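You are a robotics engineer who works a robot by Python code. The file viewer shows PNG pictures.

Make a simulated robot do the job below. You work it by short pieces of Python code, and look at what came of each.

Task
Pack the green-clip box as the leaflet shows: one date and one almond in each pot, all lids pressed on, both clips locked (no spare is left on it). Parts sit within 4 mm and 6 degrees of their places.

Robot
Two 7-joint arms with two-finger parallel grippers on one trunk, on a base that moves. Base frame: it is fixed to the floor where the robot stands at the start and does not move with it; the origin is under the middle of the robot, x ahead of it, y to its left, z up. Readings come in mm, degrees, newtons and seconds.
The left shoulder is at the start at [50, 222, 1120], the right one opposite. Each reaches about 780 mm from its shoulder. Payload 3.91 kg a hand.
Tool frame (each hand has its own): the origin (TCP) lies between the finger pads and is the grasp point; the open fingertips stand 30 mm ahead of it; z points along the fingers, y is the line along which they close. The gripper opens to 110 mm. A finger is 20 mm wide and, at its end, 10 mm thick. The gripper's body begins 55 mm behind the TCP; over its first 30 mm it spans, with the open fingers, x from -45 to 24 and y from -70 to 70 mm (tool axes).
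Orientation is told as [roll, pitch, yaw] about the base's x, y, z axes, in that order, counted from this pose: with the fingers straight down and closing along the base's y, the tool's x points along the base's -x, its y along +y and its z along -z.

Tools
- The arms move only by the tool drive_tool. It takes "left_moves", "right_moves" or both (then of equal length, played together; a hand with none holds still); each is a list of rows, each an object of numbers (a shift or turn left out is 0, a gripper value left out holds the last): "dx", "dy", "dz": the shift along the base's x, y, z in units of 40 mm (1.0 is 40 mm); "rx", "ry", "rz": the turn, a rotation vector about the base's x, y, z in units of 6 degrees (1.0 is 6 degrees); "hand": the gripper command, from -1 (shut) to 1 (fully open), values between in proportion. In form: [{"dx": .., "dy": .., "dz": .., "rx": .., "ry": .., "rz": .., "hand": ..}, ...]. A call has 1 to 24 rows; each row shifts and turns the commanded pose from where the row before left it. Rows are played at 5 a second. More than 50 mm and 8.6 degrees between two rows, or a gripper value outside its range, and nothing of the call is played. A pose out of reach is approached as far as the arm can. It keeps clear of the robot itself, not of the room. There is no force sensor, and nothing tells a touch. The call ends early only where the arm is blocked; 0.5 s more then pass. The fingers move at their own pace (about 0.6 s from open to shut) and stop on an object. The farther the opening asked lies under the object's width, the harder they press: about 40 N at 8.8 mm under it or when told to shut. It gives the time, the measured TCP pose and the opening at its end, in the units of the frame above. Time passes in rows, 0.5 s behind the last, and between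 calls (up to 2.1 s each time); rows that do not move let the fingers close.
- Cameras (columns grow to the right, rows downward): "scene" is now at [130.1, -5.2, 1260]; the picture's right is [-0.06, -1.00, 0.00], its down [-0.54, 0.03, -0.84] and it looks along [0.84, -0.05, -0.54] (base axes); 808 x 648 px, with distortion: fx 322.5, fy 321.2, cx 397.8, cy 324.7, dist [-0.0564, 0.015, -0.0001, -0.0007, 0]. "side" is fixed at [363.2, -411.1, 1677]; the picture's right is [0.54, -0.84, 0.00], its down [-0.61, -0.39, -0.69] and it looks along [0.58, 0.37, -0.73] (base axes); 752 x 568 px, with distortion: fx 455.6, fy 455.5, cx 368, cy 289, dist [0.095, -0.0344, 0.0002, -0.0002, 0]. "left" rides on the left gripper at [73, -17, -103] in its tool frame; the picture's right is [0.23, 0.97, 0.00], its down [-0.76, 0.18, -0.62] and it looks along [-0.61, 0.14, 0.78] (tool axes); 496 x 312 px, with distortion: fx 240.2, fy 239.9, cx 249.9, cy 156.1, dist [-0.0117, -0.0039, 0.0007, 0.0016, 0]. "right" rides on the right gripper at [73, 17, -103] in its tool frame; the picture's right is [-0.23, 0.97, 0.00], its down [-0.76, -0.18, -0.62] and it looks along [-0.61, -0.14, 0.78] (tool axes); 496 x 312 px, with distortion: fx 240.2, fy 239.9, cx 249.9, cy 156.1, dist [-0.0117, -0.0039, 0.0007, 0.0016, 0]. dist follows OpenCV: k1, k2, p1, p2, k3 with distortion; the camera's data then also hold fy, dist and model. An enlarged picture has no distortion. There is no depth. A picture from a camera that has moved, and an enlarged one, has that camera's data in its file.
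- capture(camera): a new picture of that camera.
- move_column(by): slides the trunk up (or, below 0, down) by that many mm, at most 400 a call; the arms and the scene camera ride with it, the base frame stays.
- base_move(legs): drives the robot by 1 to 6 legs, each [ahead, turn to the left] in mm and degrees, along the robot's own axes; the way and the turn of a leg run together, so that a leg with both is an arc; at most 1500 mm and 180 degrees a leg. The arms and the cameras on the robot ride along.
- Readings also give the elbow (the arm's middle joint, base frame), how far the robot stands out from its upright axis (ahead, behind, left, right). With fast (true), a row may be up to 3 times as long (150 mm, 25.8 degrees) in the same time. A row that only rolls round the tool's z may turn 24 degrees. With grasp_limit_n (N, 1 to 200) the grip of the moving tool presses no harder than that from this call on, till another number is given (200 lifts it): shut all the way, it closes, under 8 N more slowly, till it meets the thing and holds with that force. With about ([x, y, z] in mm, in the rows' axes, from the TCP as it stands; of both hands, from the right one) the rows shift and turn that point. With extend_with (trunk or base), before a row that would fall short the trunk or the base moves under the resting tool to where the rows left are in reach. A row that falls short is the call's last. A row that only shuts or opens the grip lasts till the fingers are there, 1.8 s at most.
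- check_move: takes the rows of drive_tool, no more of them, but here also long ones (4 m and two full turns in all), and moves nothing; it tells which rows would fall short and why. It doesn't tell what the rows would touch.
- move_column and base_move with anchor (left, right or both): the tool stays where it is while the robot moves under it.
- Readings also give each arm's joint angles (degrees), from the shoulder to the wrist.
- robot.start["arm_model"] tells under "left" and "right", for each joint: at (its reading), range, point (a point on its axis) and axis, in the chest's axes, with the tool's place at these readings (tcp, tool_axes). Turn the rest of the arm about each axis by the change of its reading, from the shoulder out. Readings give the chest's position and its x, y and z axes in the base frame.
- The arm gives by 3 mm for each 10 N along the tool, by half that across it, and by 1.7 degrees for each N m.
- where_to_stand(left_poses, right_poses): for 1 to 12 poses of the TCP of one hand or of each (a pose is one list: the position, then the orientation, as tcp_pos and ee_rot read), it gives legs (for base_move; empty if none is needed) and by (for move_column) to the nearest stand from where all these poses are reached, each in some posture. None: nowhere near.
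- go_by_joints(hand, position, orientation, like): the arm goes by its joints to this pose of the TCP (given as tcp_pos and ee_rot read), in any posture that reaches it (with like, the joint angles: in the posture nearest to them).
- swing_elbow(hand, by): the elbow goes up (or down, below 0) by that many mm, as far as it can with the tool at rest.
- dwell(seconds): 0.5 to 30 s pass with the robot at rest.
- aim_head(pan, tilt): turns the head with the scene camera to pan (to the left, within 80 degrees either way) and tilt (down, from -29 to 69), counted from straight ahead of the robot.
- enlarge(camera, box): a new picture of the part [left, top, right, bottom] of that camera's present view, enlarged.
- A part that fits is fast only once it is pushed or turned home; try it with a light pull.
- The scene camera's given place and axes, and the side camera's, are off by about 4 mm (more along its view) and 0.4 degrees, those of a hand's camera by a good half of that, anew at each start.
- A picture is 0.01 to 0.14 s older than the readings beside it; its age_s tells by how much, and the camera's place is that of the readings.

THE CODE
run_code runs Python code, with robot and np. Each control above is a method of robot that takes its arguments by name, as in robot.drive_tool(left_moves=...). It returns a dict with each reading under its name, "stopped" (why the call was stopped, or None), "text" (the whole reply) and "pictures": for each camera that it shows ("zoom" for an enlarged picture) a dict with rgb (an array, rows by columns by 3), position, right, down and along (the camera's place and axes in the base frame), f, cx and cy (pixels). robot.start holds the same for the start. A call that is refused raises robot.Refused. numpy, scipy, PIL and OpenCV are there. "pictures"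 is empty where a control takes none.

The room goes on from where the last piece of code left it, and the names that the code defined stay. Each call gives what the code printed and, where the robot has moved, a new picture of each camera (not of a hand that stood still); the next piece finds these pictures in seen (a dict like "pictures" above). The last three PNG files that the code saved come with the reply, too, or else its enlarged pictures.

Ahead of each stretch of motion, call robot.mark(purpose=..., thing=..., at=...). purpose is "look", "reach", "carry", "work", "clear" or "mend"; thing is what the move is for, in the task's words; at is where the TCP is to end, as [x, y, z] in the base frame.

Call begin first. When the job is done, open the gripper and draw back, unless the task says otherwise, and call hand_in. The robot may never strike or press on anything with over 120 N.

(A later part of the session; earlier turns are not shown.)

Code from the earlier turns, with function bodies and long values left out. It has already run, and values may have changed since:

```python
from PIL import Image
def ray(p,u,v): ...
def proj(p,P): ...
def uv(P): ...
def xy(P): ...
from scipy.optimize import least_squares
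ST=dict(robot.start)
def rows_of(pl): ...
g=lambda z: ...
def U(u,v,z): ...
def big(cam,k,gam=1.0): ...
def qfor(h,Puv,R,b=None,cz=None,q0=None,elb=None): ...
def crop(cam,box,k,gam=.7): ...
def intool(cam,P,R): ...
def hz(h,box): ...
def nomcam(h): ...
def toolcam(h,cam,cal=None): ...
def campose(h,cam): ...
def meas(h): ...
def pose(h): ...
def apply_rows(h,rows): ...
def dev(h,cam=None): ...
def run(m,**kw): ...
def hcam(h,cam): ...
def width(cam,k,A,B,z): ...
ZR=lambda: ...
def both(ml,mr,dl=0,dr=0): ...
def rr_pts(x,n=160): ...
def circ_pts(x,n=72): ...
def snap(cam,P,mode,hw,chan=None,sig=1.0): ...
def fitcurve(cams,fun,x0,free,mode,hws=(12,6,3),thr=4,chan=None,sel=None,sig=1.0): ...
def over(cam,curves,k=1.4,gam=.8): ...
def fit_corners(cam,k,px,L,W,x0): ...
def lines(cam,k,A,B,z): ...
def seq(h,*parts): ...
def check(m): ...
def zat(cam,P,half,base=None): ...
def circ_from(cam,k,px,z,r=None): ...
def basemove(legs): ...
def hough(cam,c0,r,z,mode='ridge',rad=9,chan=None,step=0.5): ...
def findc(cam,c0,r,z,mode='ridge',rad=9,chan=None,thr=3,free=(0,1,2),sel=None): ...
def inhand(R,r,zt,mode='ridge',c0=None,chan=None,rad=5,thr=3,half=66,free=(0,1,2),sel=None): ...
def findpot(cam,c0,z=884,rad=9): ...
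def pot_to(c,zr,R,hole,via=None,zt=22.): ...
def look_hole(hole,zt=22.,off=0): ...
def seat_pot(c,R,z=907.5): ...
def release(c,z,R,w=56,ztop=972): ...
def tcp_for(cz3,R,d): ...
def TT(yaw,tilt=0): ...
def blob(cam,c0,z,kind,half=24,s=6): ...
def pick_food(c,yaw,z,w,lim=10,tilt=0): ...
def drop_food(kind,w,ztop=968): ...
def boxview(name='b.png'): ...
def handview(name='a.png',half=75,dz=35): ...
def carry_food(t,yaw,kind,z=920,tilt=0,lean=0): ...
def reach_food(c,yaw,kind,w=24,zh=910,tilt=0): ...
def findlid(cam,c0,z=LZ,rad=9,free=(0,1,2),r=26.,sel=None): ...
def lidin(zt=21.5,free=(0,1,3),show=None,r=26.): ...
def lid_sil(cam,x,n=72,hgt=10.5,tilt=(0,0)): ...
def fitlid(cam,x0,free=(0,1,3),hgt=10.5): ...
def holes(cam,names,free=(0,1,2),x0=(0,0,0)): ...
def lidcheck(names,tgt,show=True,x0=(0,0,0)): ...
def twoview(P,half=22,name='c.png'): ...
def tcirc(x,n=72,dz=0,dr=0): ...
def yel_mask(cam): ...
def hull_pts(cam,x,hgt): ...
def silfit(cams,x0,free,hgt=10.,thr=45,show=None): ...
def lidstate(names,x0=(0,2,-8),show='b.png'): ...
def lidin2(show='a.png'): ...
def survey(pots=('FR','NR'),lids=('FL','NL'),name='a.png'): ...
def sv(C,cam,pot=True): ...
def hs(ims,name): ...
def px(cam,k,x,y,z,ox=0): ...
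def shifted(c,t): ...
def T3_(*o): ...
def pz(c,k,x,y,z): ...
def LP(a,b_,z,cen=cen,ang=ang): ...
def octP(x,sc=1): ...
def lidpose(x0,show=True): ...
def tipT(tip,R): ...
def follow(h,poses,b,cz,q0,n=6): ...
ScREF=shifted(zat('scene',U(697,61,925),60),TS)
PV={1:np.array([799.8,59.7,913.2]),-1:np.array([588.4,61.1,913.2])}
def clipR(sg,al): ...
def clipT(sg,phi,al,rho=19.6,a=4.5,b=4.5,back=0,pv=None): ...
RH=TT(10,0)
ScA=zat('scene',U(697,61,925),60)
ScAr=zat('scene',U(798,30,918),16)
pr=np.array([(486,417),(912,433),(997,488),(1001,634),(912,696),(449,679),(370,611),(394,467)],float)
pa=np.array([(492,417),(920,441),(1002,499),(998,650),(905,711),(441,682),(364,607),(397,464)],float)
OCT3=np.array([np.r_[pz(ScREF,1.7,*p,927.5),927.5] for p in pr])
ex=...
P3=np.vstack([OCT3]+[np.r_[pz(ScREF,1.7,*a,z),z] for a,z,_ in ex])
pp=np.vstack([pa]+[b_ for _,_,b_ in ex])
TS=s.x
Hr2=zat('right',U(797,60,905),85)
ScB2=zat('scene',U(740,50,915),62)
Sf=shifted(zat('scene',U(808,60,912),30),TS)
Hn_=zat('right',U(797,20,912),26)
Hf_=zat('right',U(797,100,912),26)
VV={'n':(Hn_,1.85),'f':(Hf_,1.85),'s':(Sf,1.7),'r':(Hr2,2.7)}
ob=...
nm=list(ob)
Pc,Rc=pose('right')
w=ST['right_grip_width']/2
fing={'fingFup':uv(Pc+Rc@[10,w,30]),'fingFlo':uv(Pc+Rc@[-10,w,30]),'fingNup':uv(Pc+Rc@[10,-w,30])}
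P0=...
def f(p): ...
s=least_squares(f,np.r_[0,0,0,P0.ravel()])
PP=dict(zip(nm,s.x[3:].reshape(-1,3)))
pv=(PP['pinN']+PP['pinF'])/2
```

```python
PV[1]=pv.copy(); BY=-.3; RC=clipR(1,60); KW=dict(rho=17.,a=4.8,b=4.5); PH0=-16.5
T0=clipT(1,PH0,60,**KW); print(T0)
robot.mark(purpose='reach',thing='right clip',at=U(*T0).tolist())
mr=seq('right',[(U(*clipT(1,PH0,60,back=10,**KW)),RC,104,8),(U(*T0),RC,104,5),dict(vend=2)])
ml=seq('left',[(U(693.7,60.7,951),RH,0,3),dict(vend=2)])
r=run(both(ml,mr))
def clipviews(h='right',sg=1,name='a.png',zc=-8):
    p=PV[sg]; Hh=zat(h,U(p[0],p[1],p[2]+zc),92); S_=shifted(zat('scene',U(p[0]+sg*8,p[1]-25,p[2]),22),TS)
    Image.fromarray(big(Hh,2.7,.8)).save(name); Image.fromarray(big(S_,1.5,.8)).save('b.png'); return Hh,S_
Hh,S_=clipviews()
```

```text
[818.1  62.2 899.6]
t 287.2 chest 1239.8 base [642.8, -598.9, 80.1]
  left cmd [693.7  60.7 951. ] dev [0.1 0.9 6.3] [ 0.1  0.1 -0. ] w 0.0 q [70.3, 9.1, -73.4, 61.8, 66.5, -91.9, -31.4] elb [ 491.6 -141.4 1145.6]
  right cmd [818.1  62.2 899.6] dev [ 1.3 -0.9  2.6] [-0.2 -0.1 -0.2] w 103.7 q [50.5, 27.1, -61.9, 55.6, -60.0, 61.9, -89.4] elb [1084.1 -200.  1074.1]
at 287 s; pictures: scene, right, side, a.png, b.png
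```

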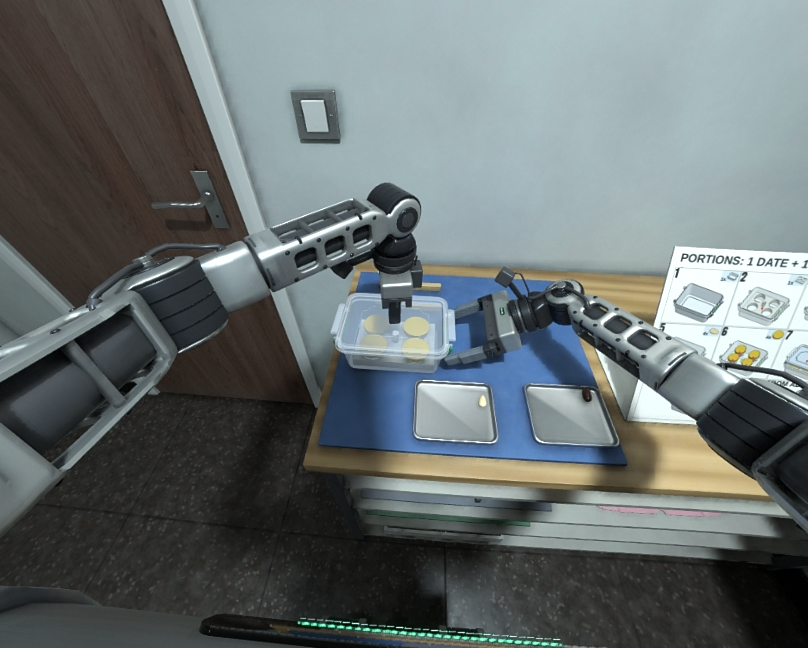

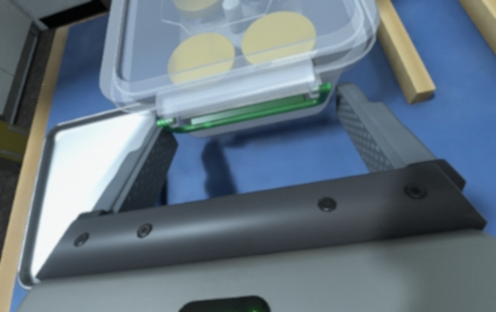

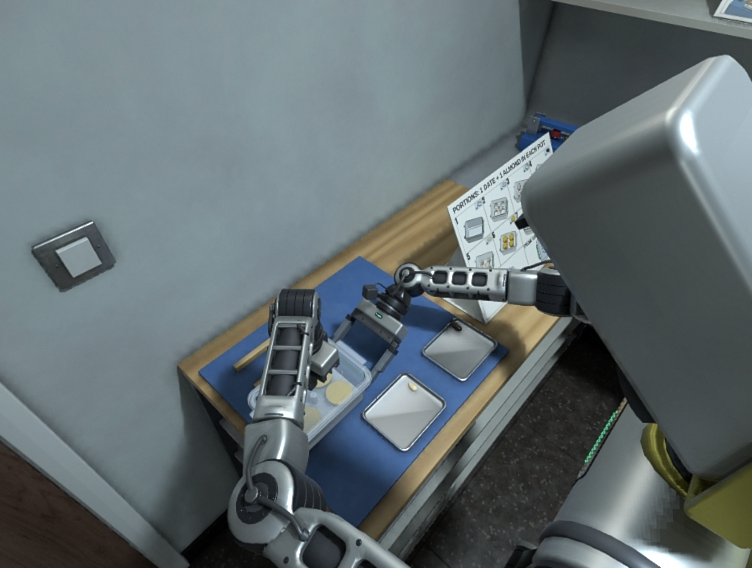

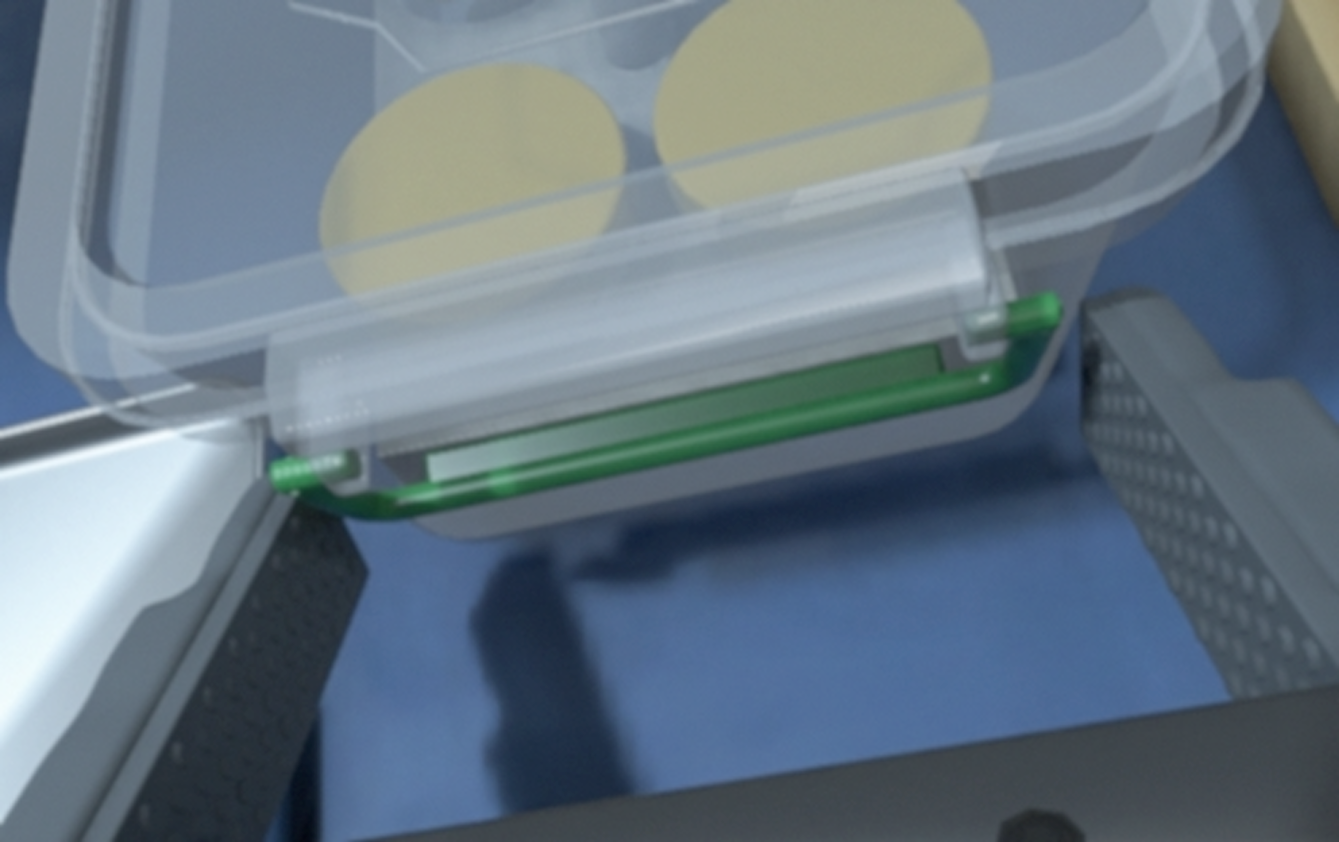

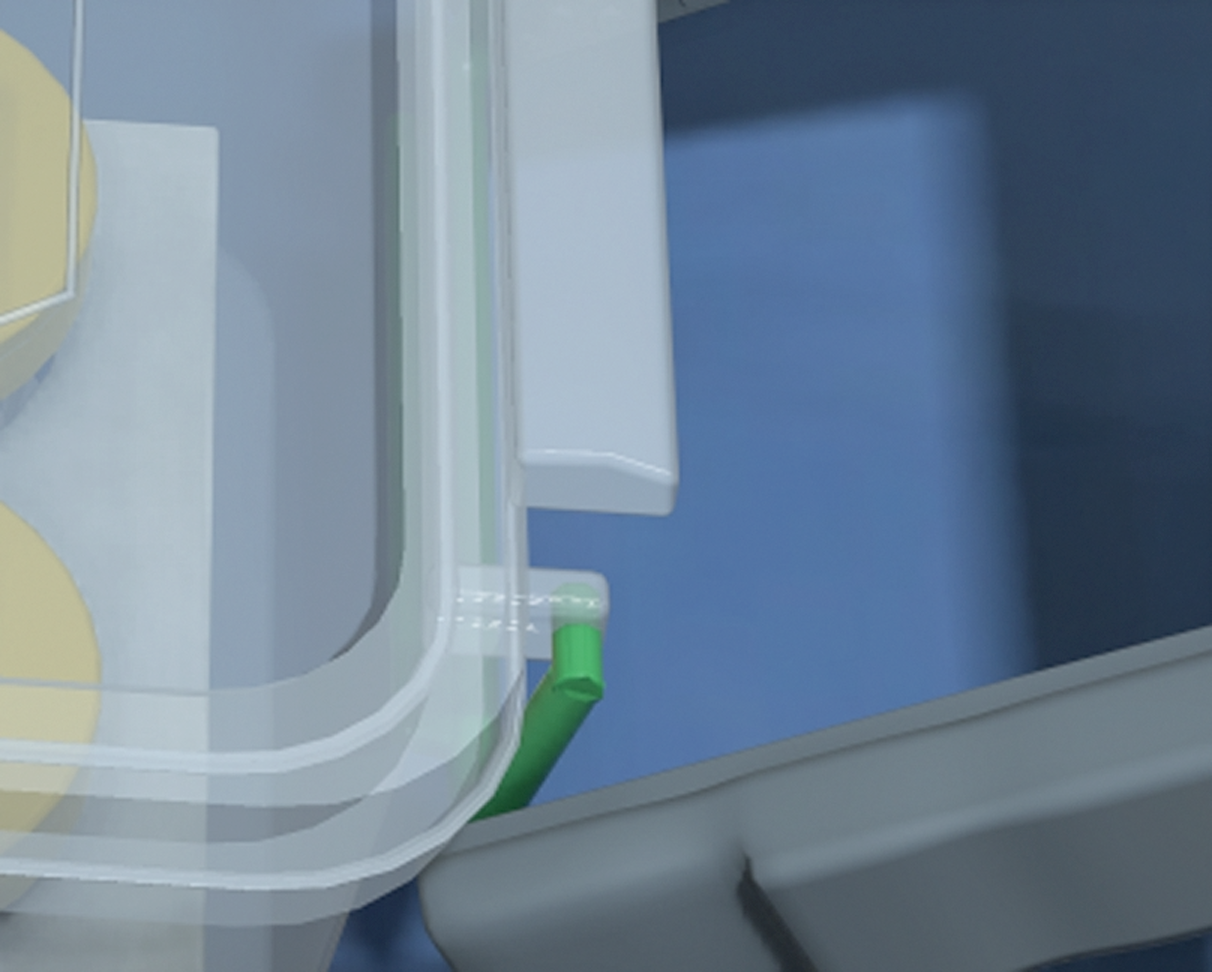

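```python
REL={n:PP[n]-pv for n in PP if not n.startswith('fing')}
def locate(cam,k,pix,p0):
    f=lambda p:np.concatenate([proj(cam,U(*(p+REL[n])))[0]-((np.array(q)+.5)/k-.5) for n,q in pix.items()])
    s=least_squares(f,p0); return s.x,np.abs(s.fun).max().round(2)
print(locate(Hh,2.7,{'pinN':(276,476),'pinF':(1058,308),'tabNin':(268,338),'tabFin':(963,170),'tabFout':(985,272),'octN':(421,67)},pv))
# second bar ray -> radius and angle
rs=[]
for cam,q,p in((Hr2,(725,470),pv),(Hh,(690,438),locate(Hh,2.7,{'pinN':(276,476),'pinF':(1058,308),'tabNin':(268,338),'tabFin':(963,170),'tabFout':(985,272),'octN':(421,67)},pv)[0])):
    o,d=ray(cam,(q[0]+.5)/2.7-.5,(q[1]+.5)/2.7-.5); rs.append(((uv(o)-p)[[0,2]],uv(d)[[0,2]]))
t=np.linalg.solve(np.c_[rs[0][1],-rs[1][1]],rs[1][0]-rs[0][0]); bar=rs[0][0]+t[0]*rs[0][1]; print('bar',bar,np.linalg.norm(bar),np.degrees(np.arctan2(bar[0],-bar[1])))
```

```text
(array([799.1,  60.8, 909.3]), np.float64(2.86))
bar [ -5.  -18.8] 19.437800034370085 -14.847008340159487
at 287 s; pictures: none, as the robot has not moved
```

```python
PV[1]=np.array([799.0,61.0,909.2]); KW=dict(rho=16.6,a=4.6,b=4.7); PH0=-15.5
T0=clipT(1,PH0,60,**KW); print(T0)
r=run(seq('right',[(U(*T0),RC,None,4)],('hand',0)),grasp_limit_n=6)
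Hh,S_=clipviews()
```

```text
[819.2  60.9 901.3]
t 288.8 chest 1239.8 base [642.8, -598.9, 80.1]
  right cmd [819.2  60.9 901.3] dev [ 1.1 -2.9  2. ] [ 0.1  0.1 -0.4] w 94.9 q [50.3, 27.7, -61.8, 56.7, -60.1, 61.7, -89.1] elb [1084.  -200.2 1074.1]
at 289 s; pictures: scene, right, side, a.png, b.png
```

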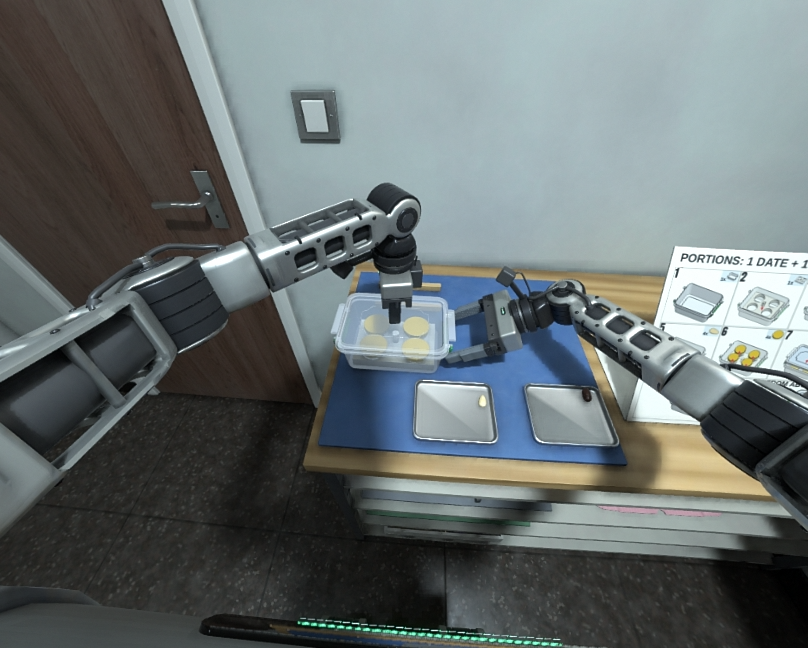

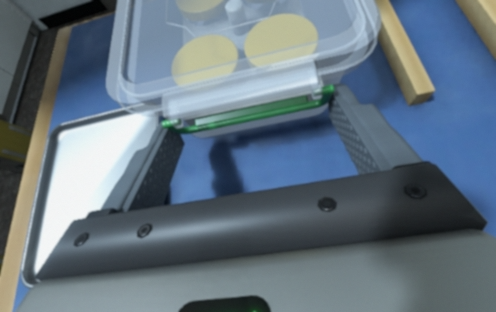

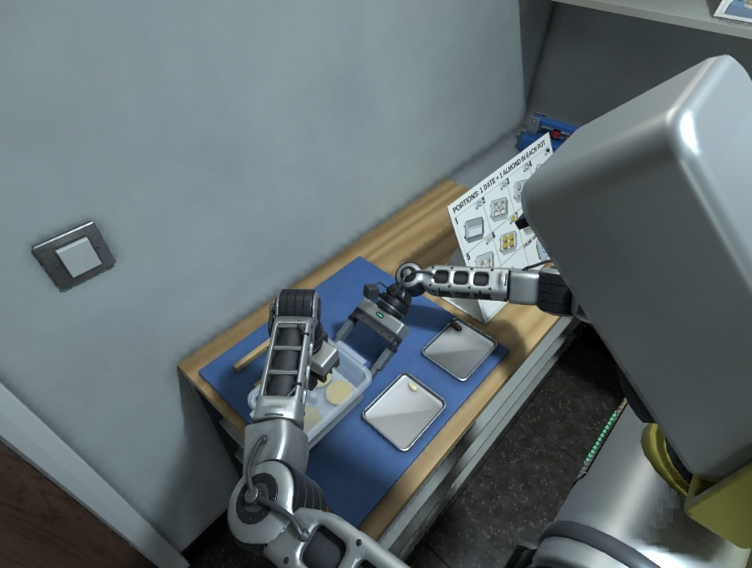

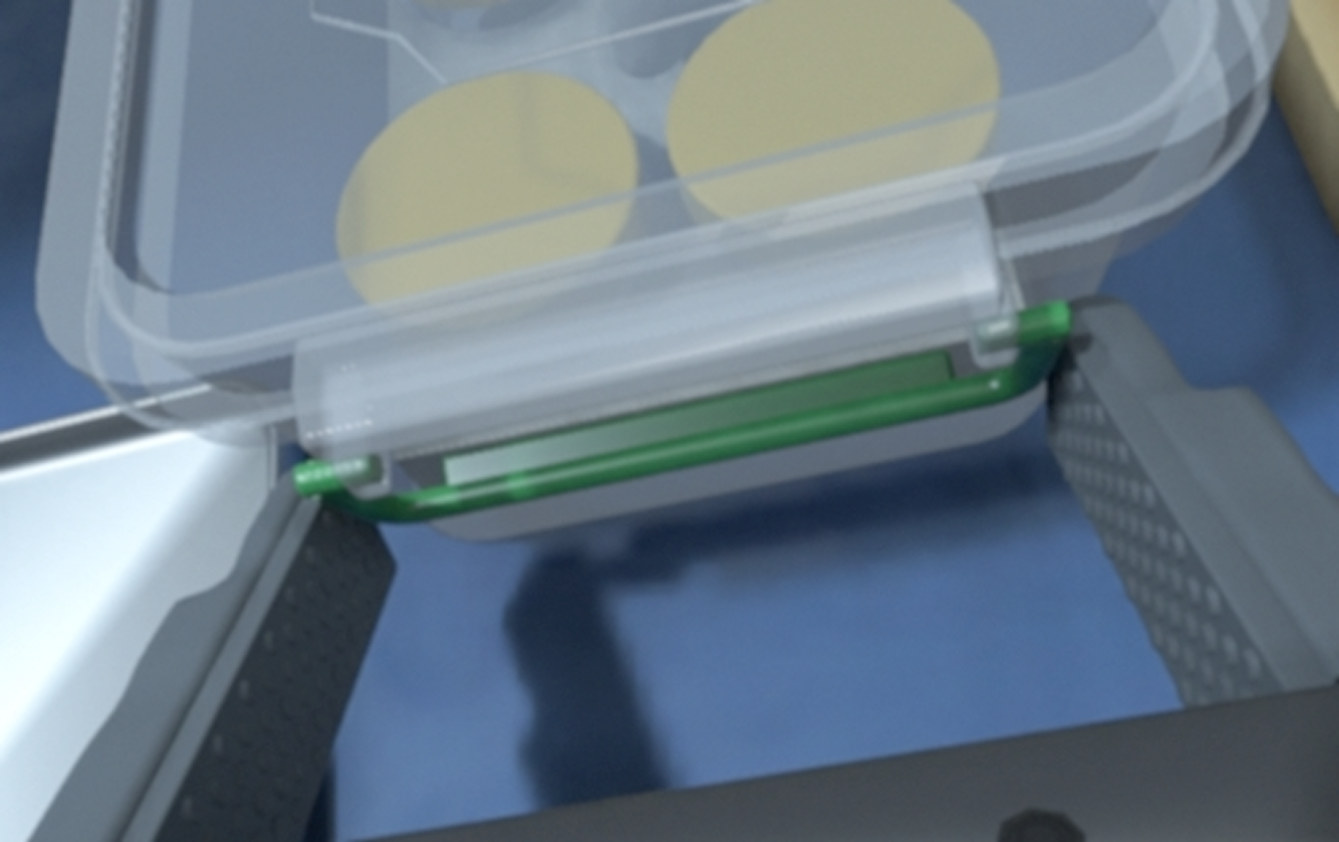

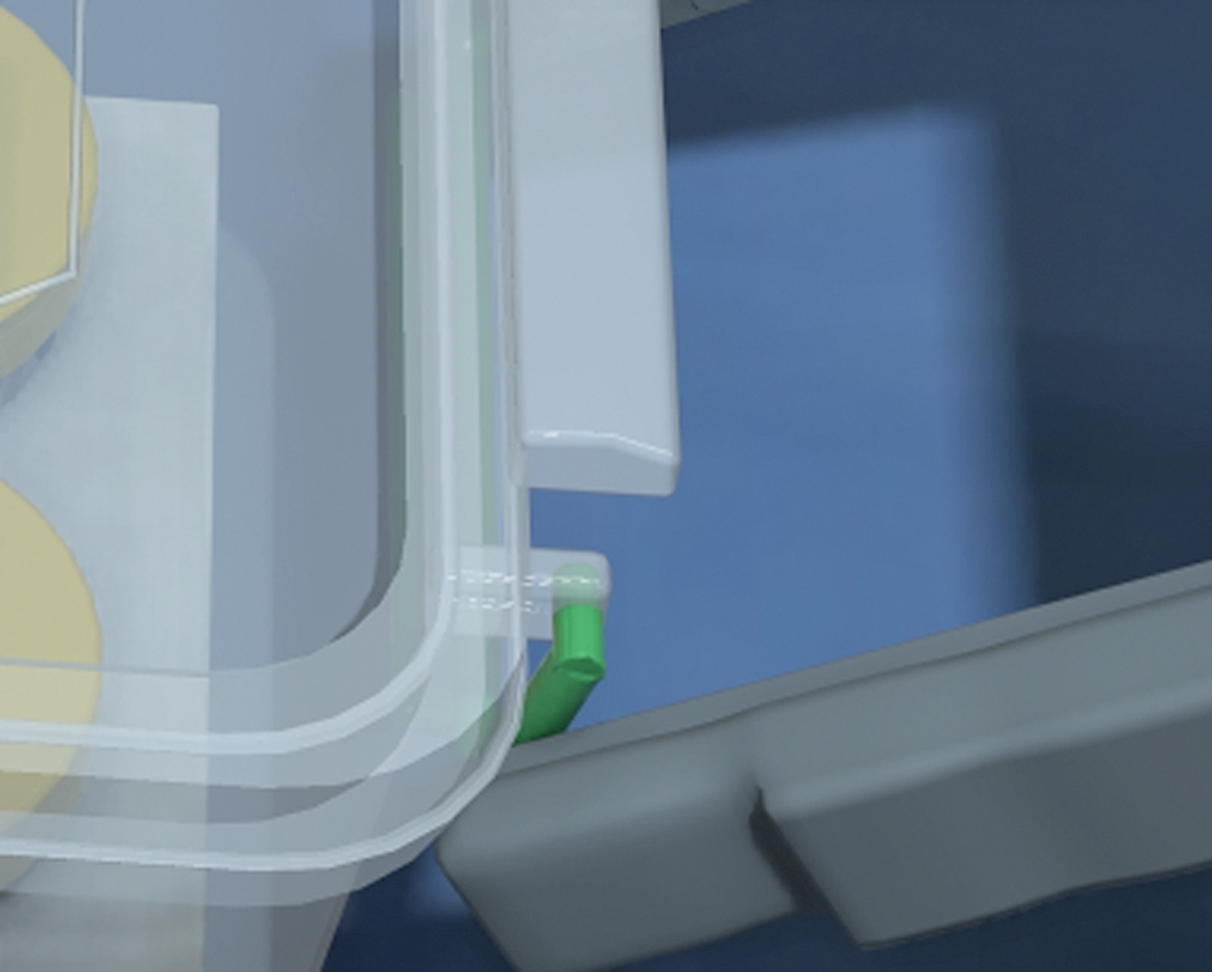

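```python
p,e=locate(Hh,2.7,{'pinN':(299,479),'pinF':(1068,318),'tabNin':(297,343),'tabFin':(976,183),'tabFout':(998,283),'octN':(443,80)},pv); print(p,e)
def arc(h,sg,ph0,ph1,al=60,step=18,pv1=None,rho1=None,**kw):
    n=max(1,int(np.ceil(abs(ph1-ph0)/step))); P,R=pose(h); Ps=[P]; Rs=[R]; k=dict(KW,**kw)
    for i in range(1,n+1):
        t=i/n; kk=dict(k,rho=k['rho']+((rho1 or k['rho'])-k['rho'])*t)
        Ps.append(U(*clipT(sg,ph0+(ph1-ph0)*t,al,pv=PV[sg]+((PV[sg] if pv1 is None else pv1)-PV[sg])*t,**kk))); Rs.append(R)
    return {h+'_moves':rows_of((np.array(Ps),np.array(Rs),[None]*(n+1)))}
robot.mark(purpose='work',thing='right clip',at=U(*clipT(1,180,60,**KW)).tolist())
m=arc('right',1,PH0,75,step=15); print(m['right_moves'][:2]); r=run(m)
Hh,S_=clipviews(zc=0)
```

```text
[799.5  61.  908.1] 2.53
[{'dx': 0.09065040003009131, 'dy': -0.017292488640934422, 'dz': -0.01467548453306904, 'rx': 0.0, 'ry': 0.0, 'rz': 0.0}, {'dx': 0.09157766733489722, 'dy': -0.017469374339509257, 'dz': 0.0063440397995236705, 'rx': 0.0, 'ry': 0.0, 'rz': 0.0}]
t 290.7 chest 1239.8 base [642.8, -598.9, 80.1]
  right cmd [839.7  60.8 913. ] dev [ 1.3 -1.9  1.4] [-0.1 -0.3 -0.2] w 95.4 q [50.8, 30.6, -61.1, 58.0, -59.4, 63.8, -89.0] elb [1098.8 -204.9 1079.4]
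at 291 s; pictures: scene, right, side, a.png, b.png
```

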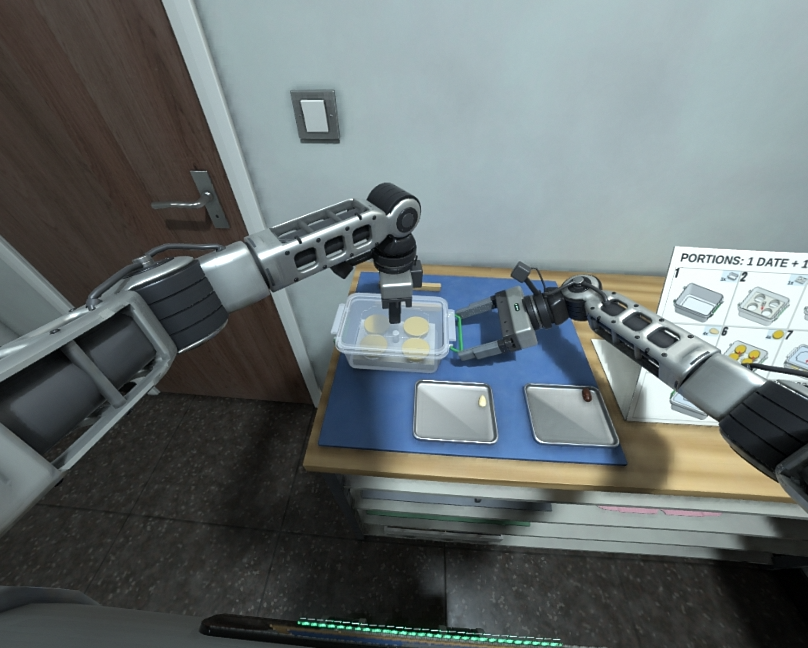

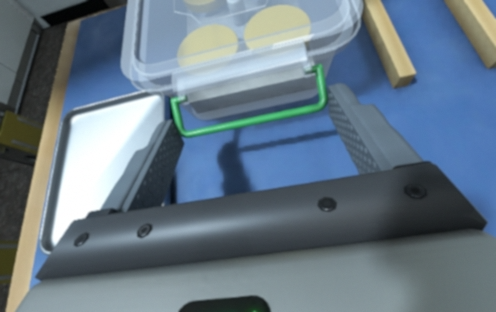

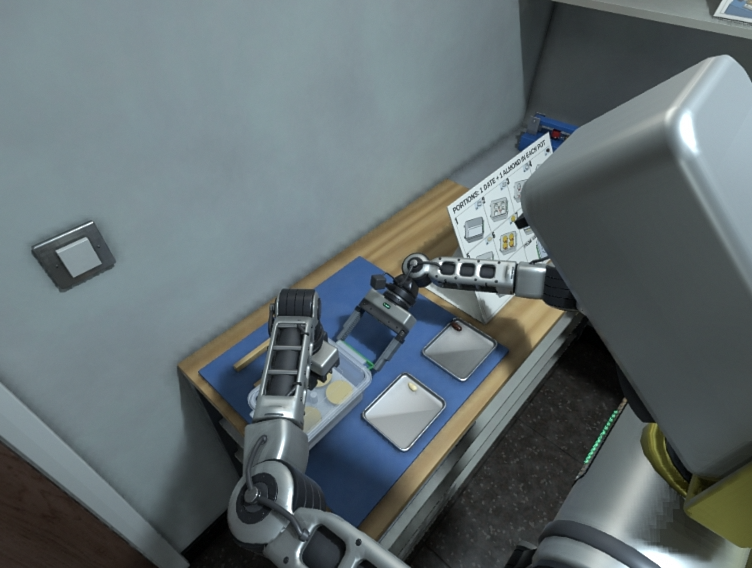

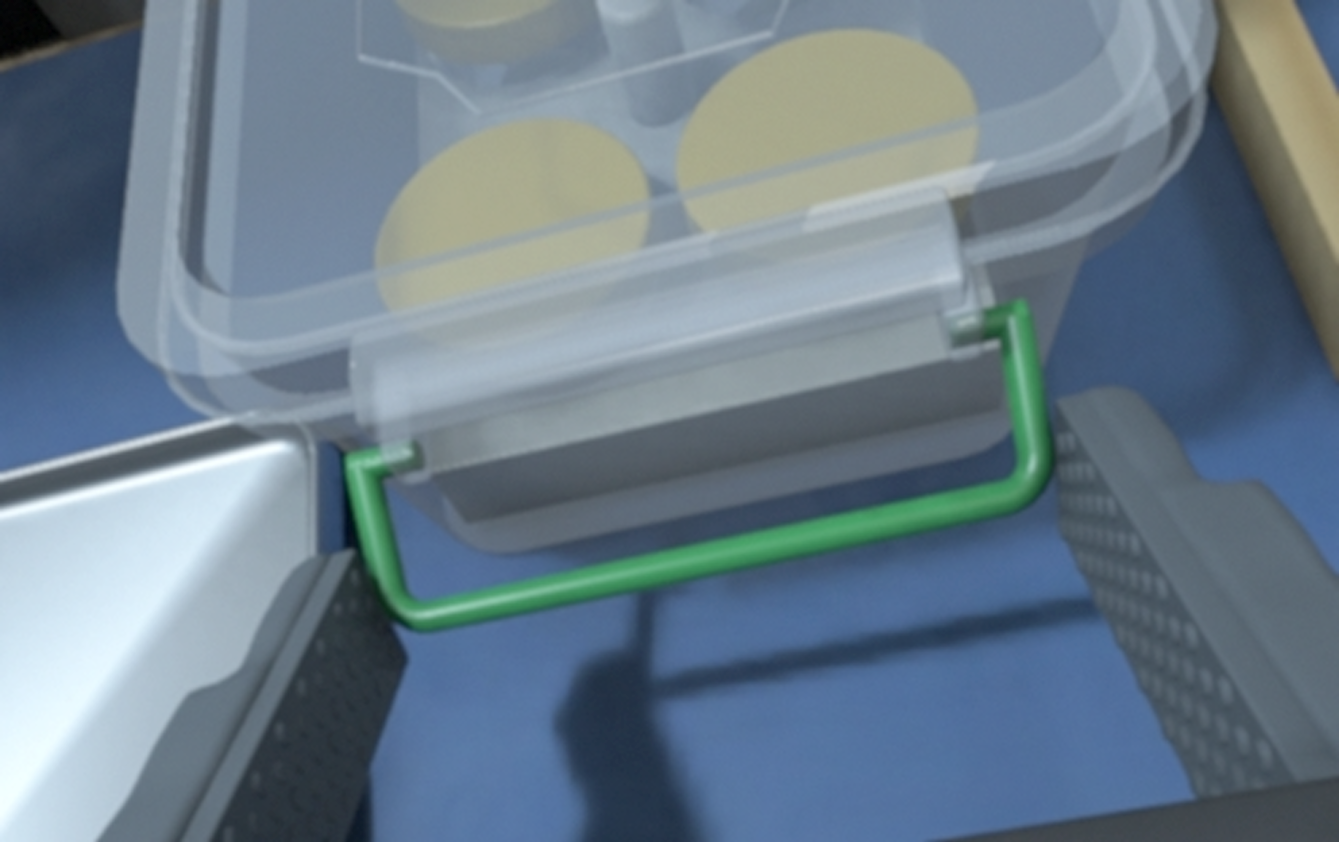

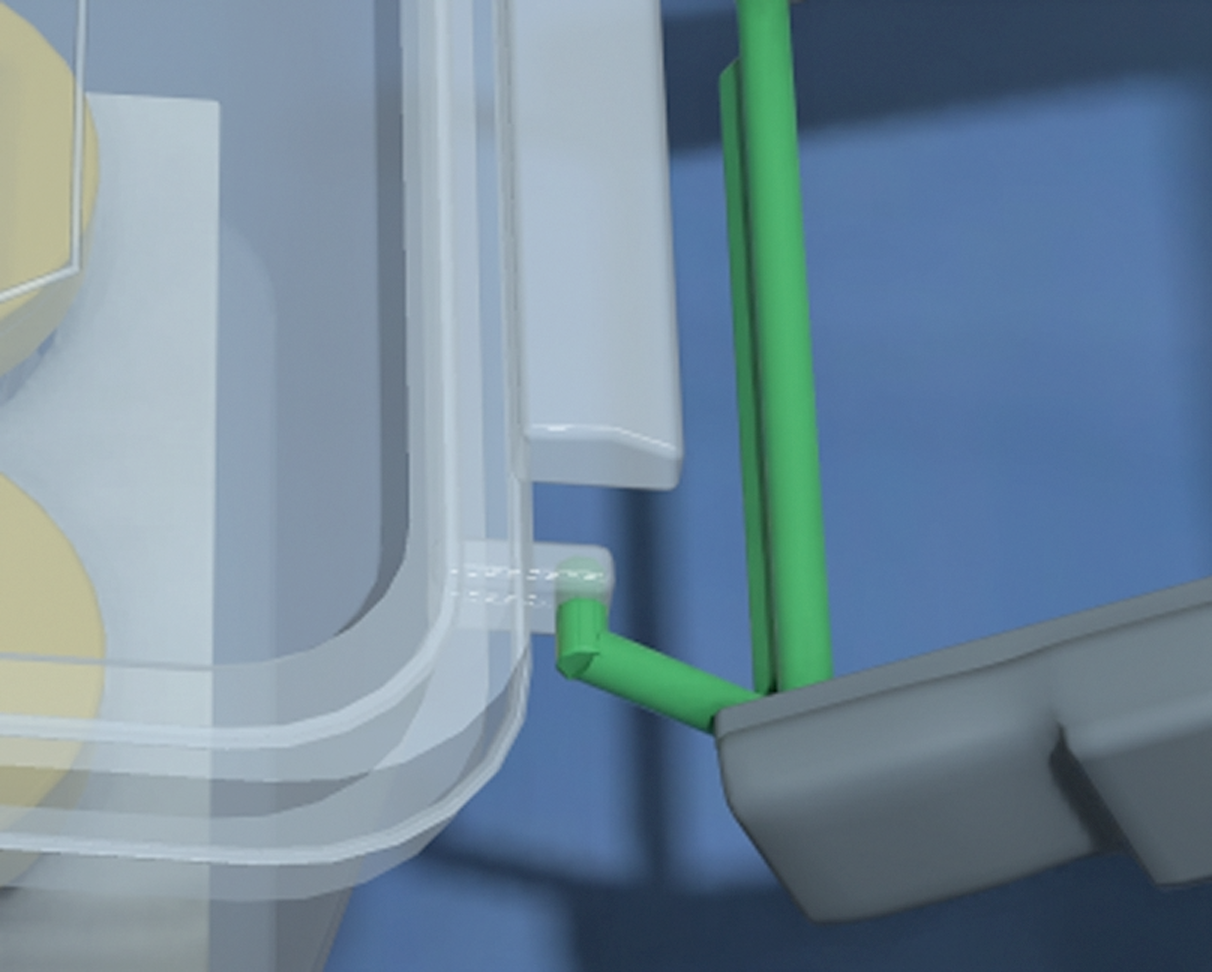

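```python
def state(Hh,pix,corner,h='right',sg=1,al=60):
    p,e=locate(Hh,2.7,pix,PV[sg]); print('pivot',p.round(1),e)
    # arm's centre line: intersect the ray through a bar pixel with circle of radius 20.5
    o,d=ray(Hh,(corner[0]+.5)/2.7-.5,(corner[1]+.5)/2.7-.5); o=(uv(o)-p)[[0,2]]; d=uv(d)[[0,2]]; d/=np.linalg.norm(d)
    t0=-(o@d); q=o+t0*d; print('ray passes pivot at',np.linalg.norm(q).round(1),'at angle',np.degrees(np.arctan2(sg*q[0],-q[1])).round(0))
    P,R=pose(h); tip=uv(P+R[:,2]*30); print('pad upper corner rel. pivot',((tip+10*uv(R[:,0])*(1 if uv(R[:,0])[2]>0 else -1))-p)[[0,2]].round(1))
    return p
p=state(Hh,{'pinN':(347,466),'pinF':(1025,312),'tabNin':(353,337),'tabFin':(943,189),'tabFout':(963,272),'octN':(477,111)},(730,556))
# bar radius and angle from the head view (near arm's plane)
Sx=shifted(S_,[-2,0,-3.4]); 
def onv(cam,k,x,y,v):
    o,d=ray(cam,(x+.5)/k-.5,(y+.5)/k-.5); o=uv(o); d=uv(d); return o+d*(v-o[1])/d[1]
a=onv(Sx,1.5,580,660,p[1]-47); a2=onv(Sx,1.5,590,650,p[1]-45); b_=onv(Sx,1.5,720,712,p[1]-45); print(a,np.degrees(np.arctan2((b_-a2)[0],-(b_-a2)[2])))
bar=onv(Sx,1.5,803,680,p[1]-37); print(bar-a)
```

```text
pivot [798.   60.9 910.6] 2.34
ray passes pivot at 22.8 at angle 60.0
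pad upper corner rel. pivot [10.7 -3.9]
[798.2  13.9 911.1] 58.84227151902005
[ 20.3  10.  -13. ]
at 291 s; pictures: none, as the robot has not moved
```

```python
def padpolar(sg,a,b,pv,al=60,h='right'):
    T=uv(pose(h)[0]); Q=T-(clipT(sg,0,al,rho=0,a=a,b=b,pv=pv)-pv)-pv; er=sg*np.array([np.cos(np.radians(BY)),np.sin(np.radians(BY)),0])
    return np.hypot(Q@er,Q[2]),np.degrees(np.arctan2(Q@er,-Q[2]))%360
PV[1]=np.array([798.4,61.0,909.8]); rho,ph=padpolar(1,5,8.5,PV[1]); print(rho,ph)
KW=dict(rho=rho,a=5,b=8.5)
r=run(arc('right',1,ph,148,step=14,rho1=20.0))
Hh,S_=clipviews(zc=8)
```

```text
20.50074010532949 67.06976738911679
t 292.2 chest 1239.8 base [642.8, -598.9, 80.1]
  right cmd [831.4  60.8 938. ] dev [ 2.9 -0.1  2.4] [-0.   0.  -0.2] w 95.4 q [52.5, 32.0, -61.4, 62.8, -60.1, 63.0, -84.0] elb [1107.3 -202.4 1086.1]
at 292 s; pictures: scene, right, side, a.png, b.png
```

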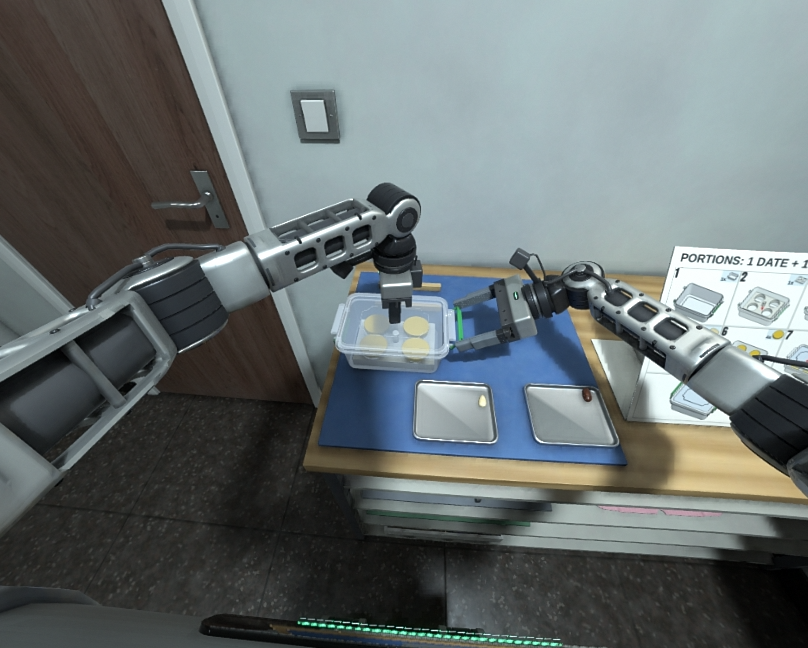

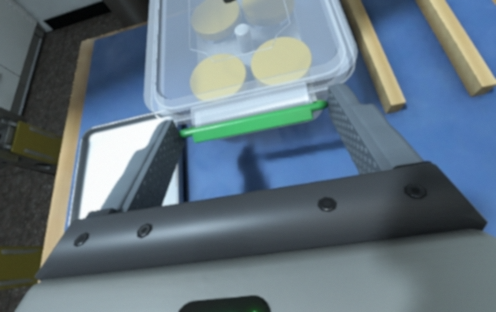

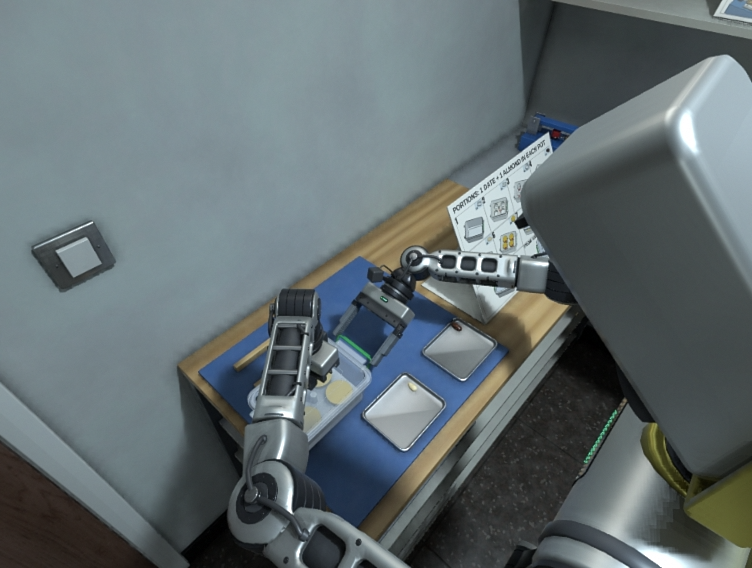

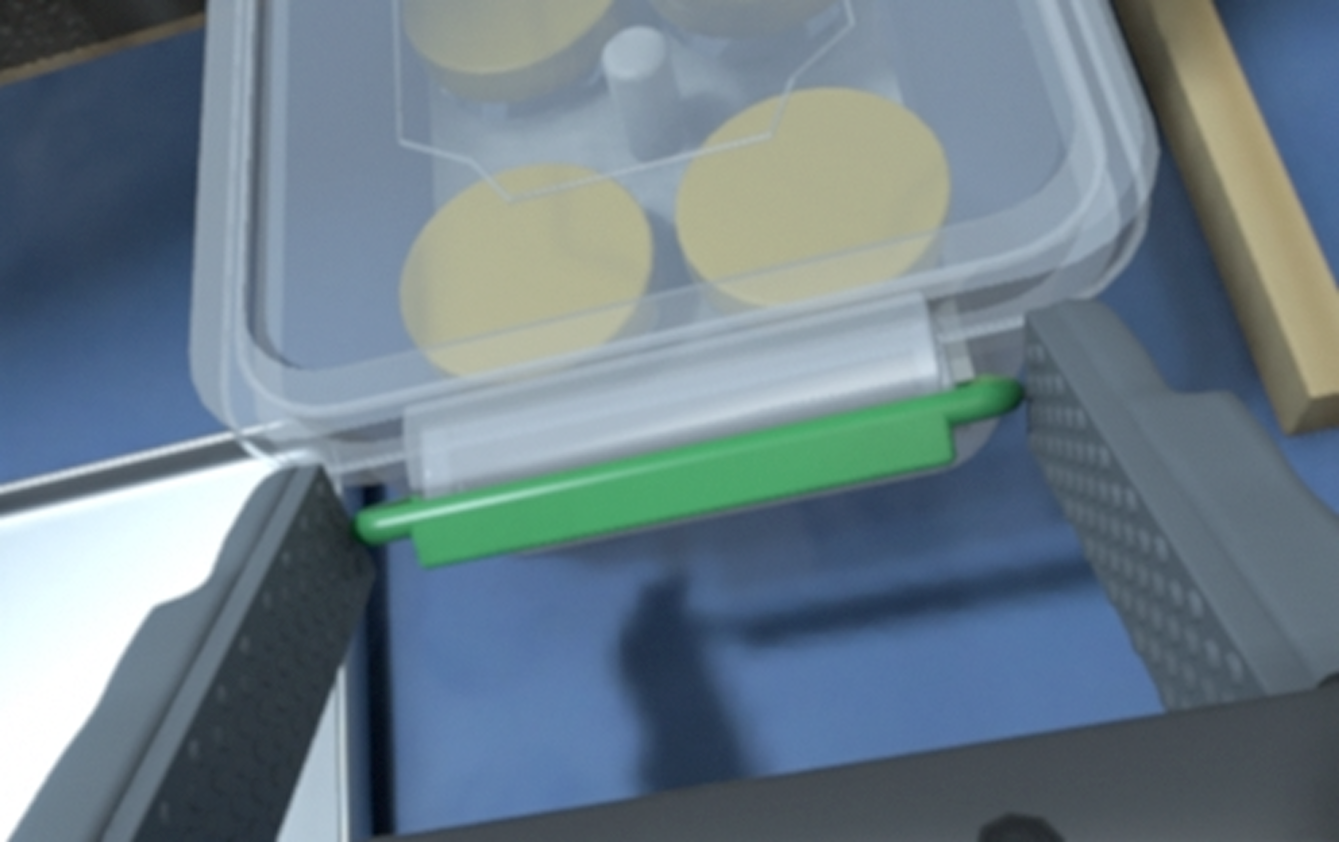

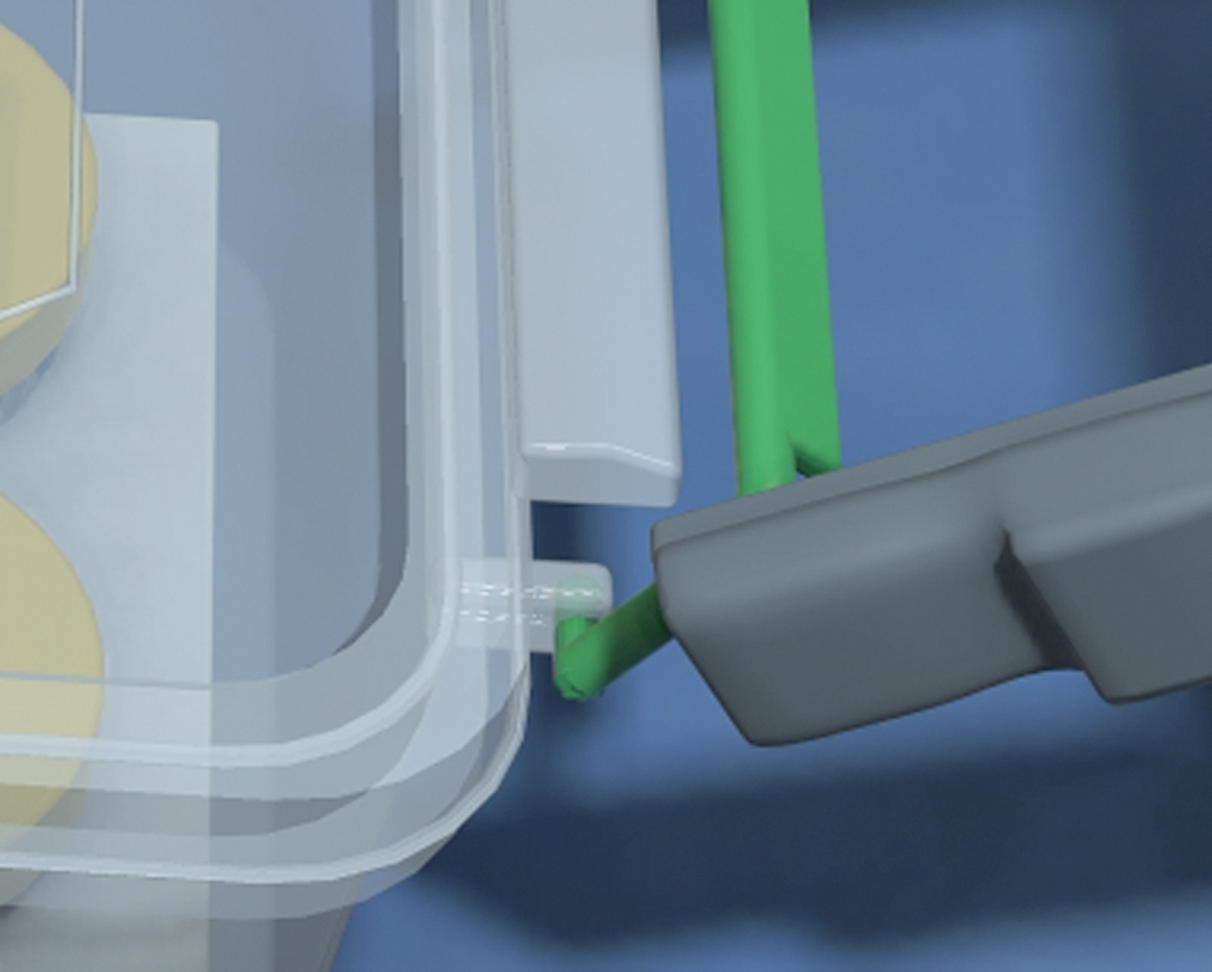

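```python
p=state(Hh,{'tabNin':(405,409),'tabFin':(921,293),'tabFout':(944,368),'octN':(509,201),'octF':(773,136)},(690,463))
def clipangle(S_,k,pin,barpx,sg=1,vbar=-37,R=23.):
    a=onv(S_,k,*pin,PV[sg][1]-47)
    o,d=ray(S_,(barpx[0]+.5)/k-.5,(barpx[1]+.5)/k-.5); o=uv(o); d=uv(d)
    # bar is a line along v: the plane through the camera and that line
    out=[]
    for ph in np.arange(60,200,.5):
        B=a+[sg*R*np.sin(np.radians(ph)),0,-R*np.cos(np.radians(ph))]; e=np.array([-np.sin(np.radians(BY)),np.cos(np.radians(BY)),0]); n=np.cross(B-o,e); out.append((abs(n@d)/np.linalg.norm(n),ph))
    return sorted(out)[:1]
print(clipangle(S_,1.5,(580,683),(765,480)))
a=onv(S_,1.5,585,668,PV[1][1]-45); b_=onv(S_,1.5,660,610,PV[1][1]-45); print(np.degrees(np.arctan2((b_-a)[0],-(b_-a)[2])))
```

```text
pivot [797.9  61.1 910. ] 2.78
ray passes pivot at 1.7 at angle 59.0
pad upper corner rel. pivot [ 2.5 21.6]
[(np.float64(9.170499562174128e-05), np.float64(147.0))]
147.5437860914722
at 292 s; pictures: none, as the robot has not moved
```

```python
PV[1]=np.array([798.0,61.0,910.0]); rho,ph=padpolar(1,5,8.5,PV[1]); print(rho,ph); KW=dict(rho=rho,a=5,b=8.5)
r=run(arc('right',1,ph,186,step=8,rho1=20.3),grasp_limit_n=15)
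Hh,S_=clipviews(zc=12)
```

```text
20.047299140981405 146.72750495482487
t 293.5 chest 1241.0 base [642.8, -598.8, 80.1]
  right cmd [818.3  60.9 941.4] dev [ 4.4 -0.6  2.2] [-0.1 -0.1 -0.2] w 94.8 q [52.9, 31.1, -61.8, 63.5, -60.8, 62.0, -82.6] elb [1102.9 -201.6 1087.5]
at 294 s; pictures: scene, right, side, a.png, b.png
```

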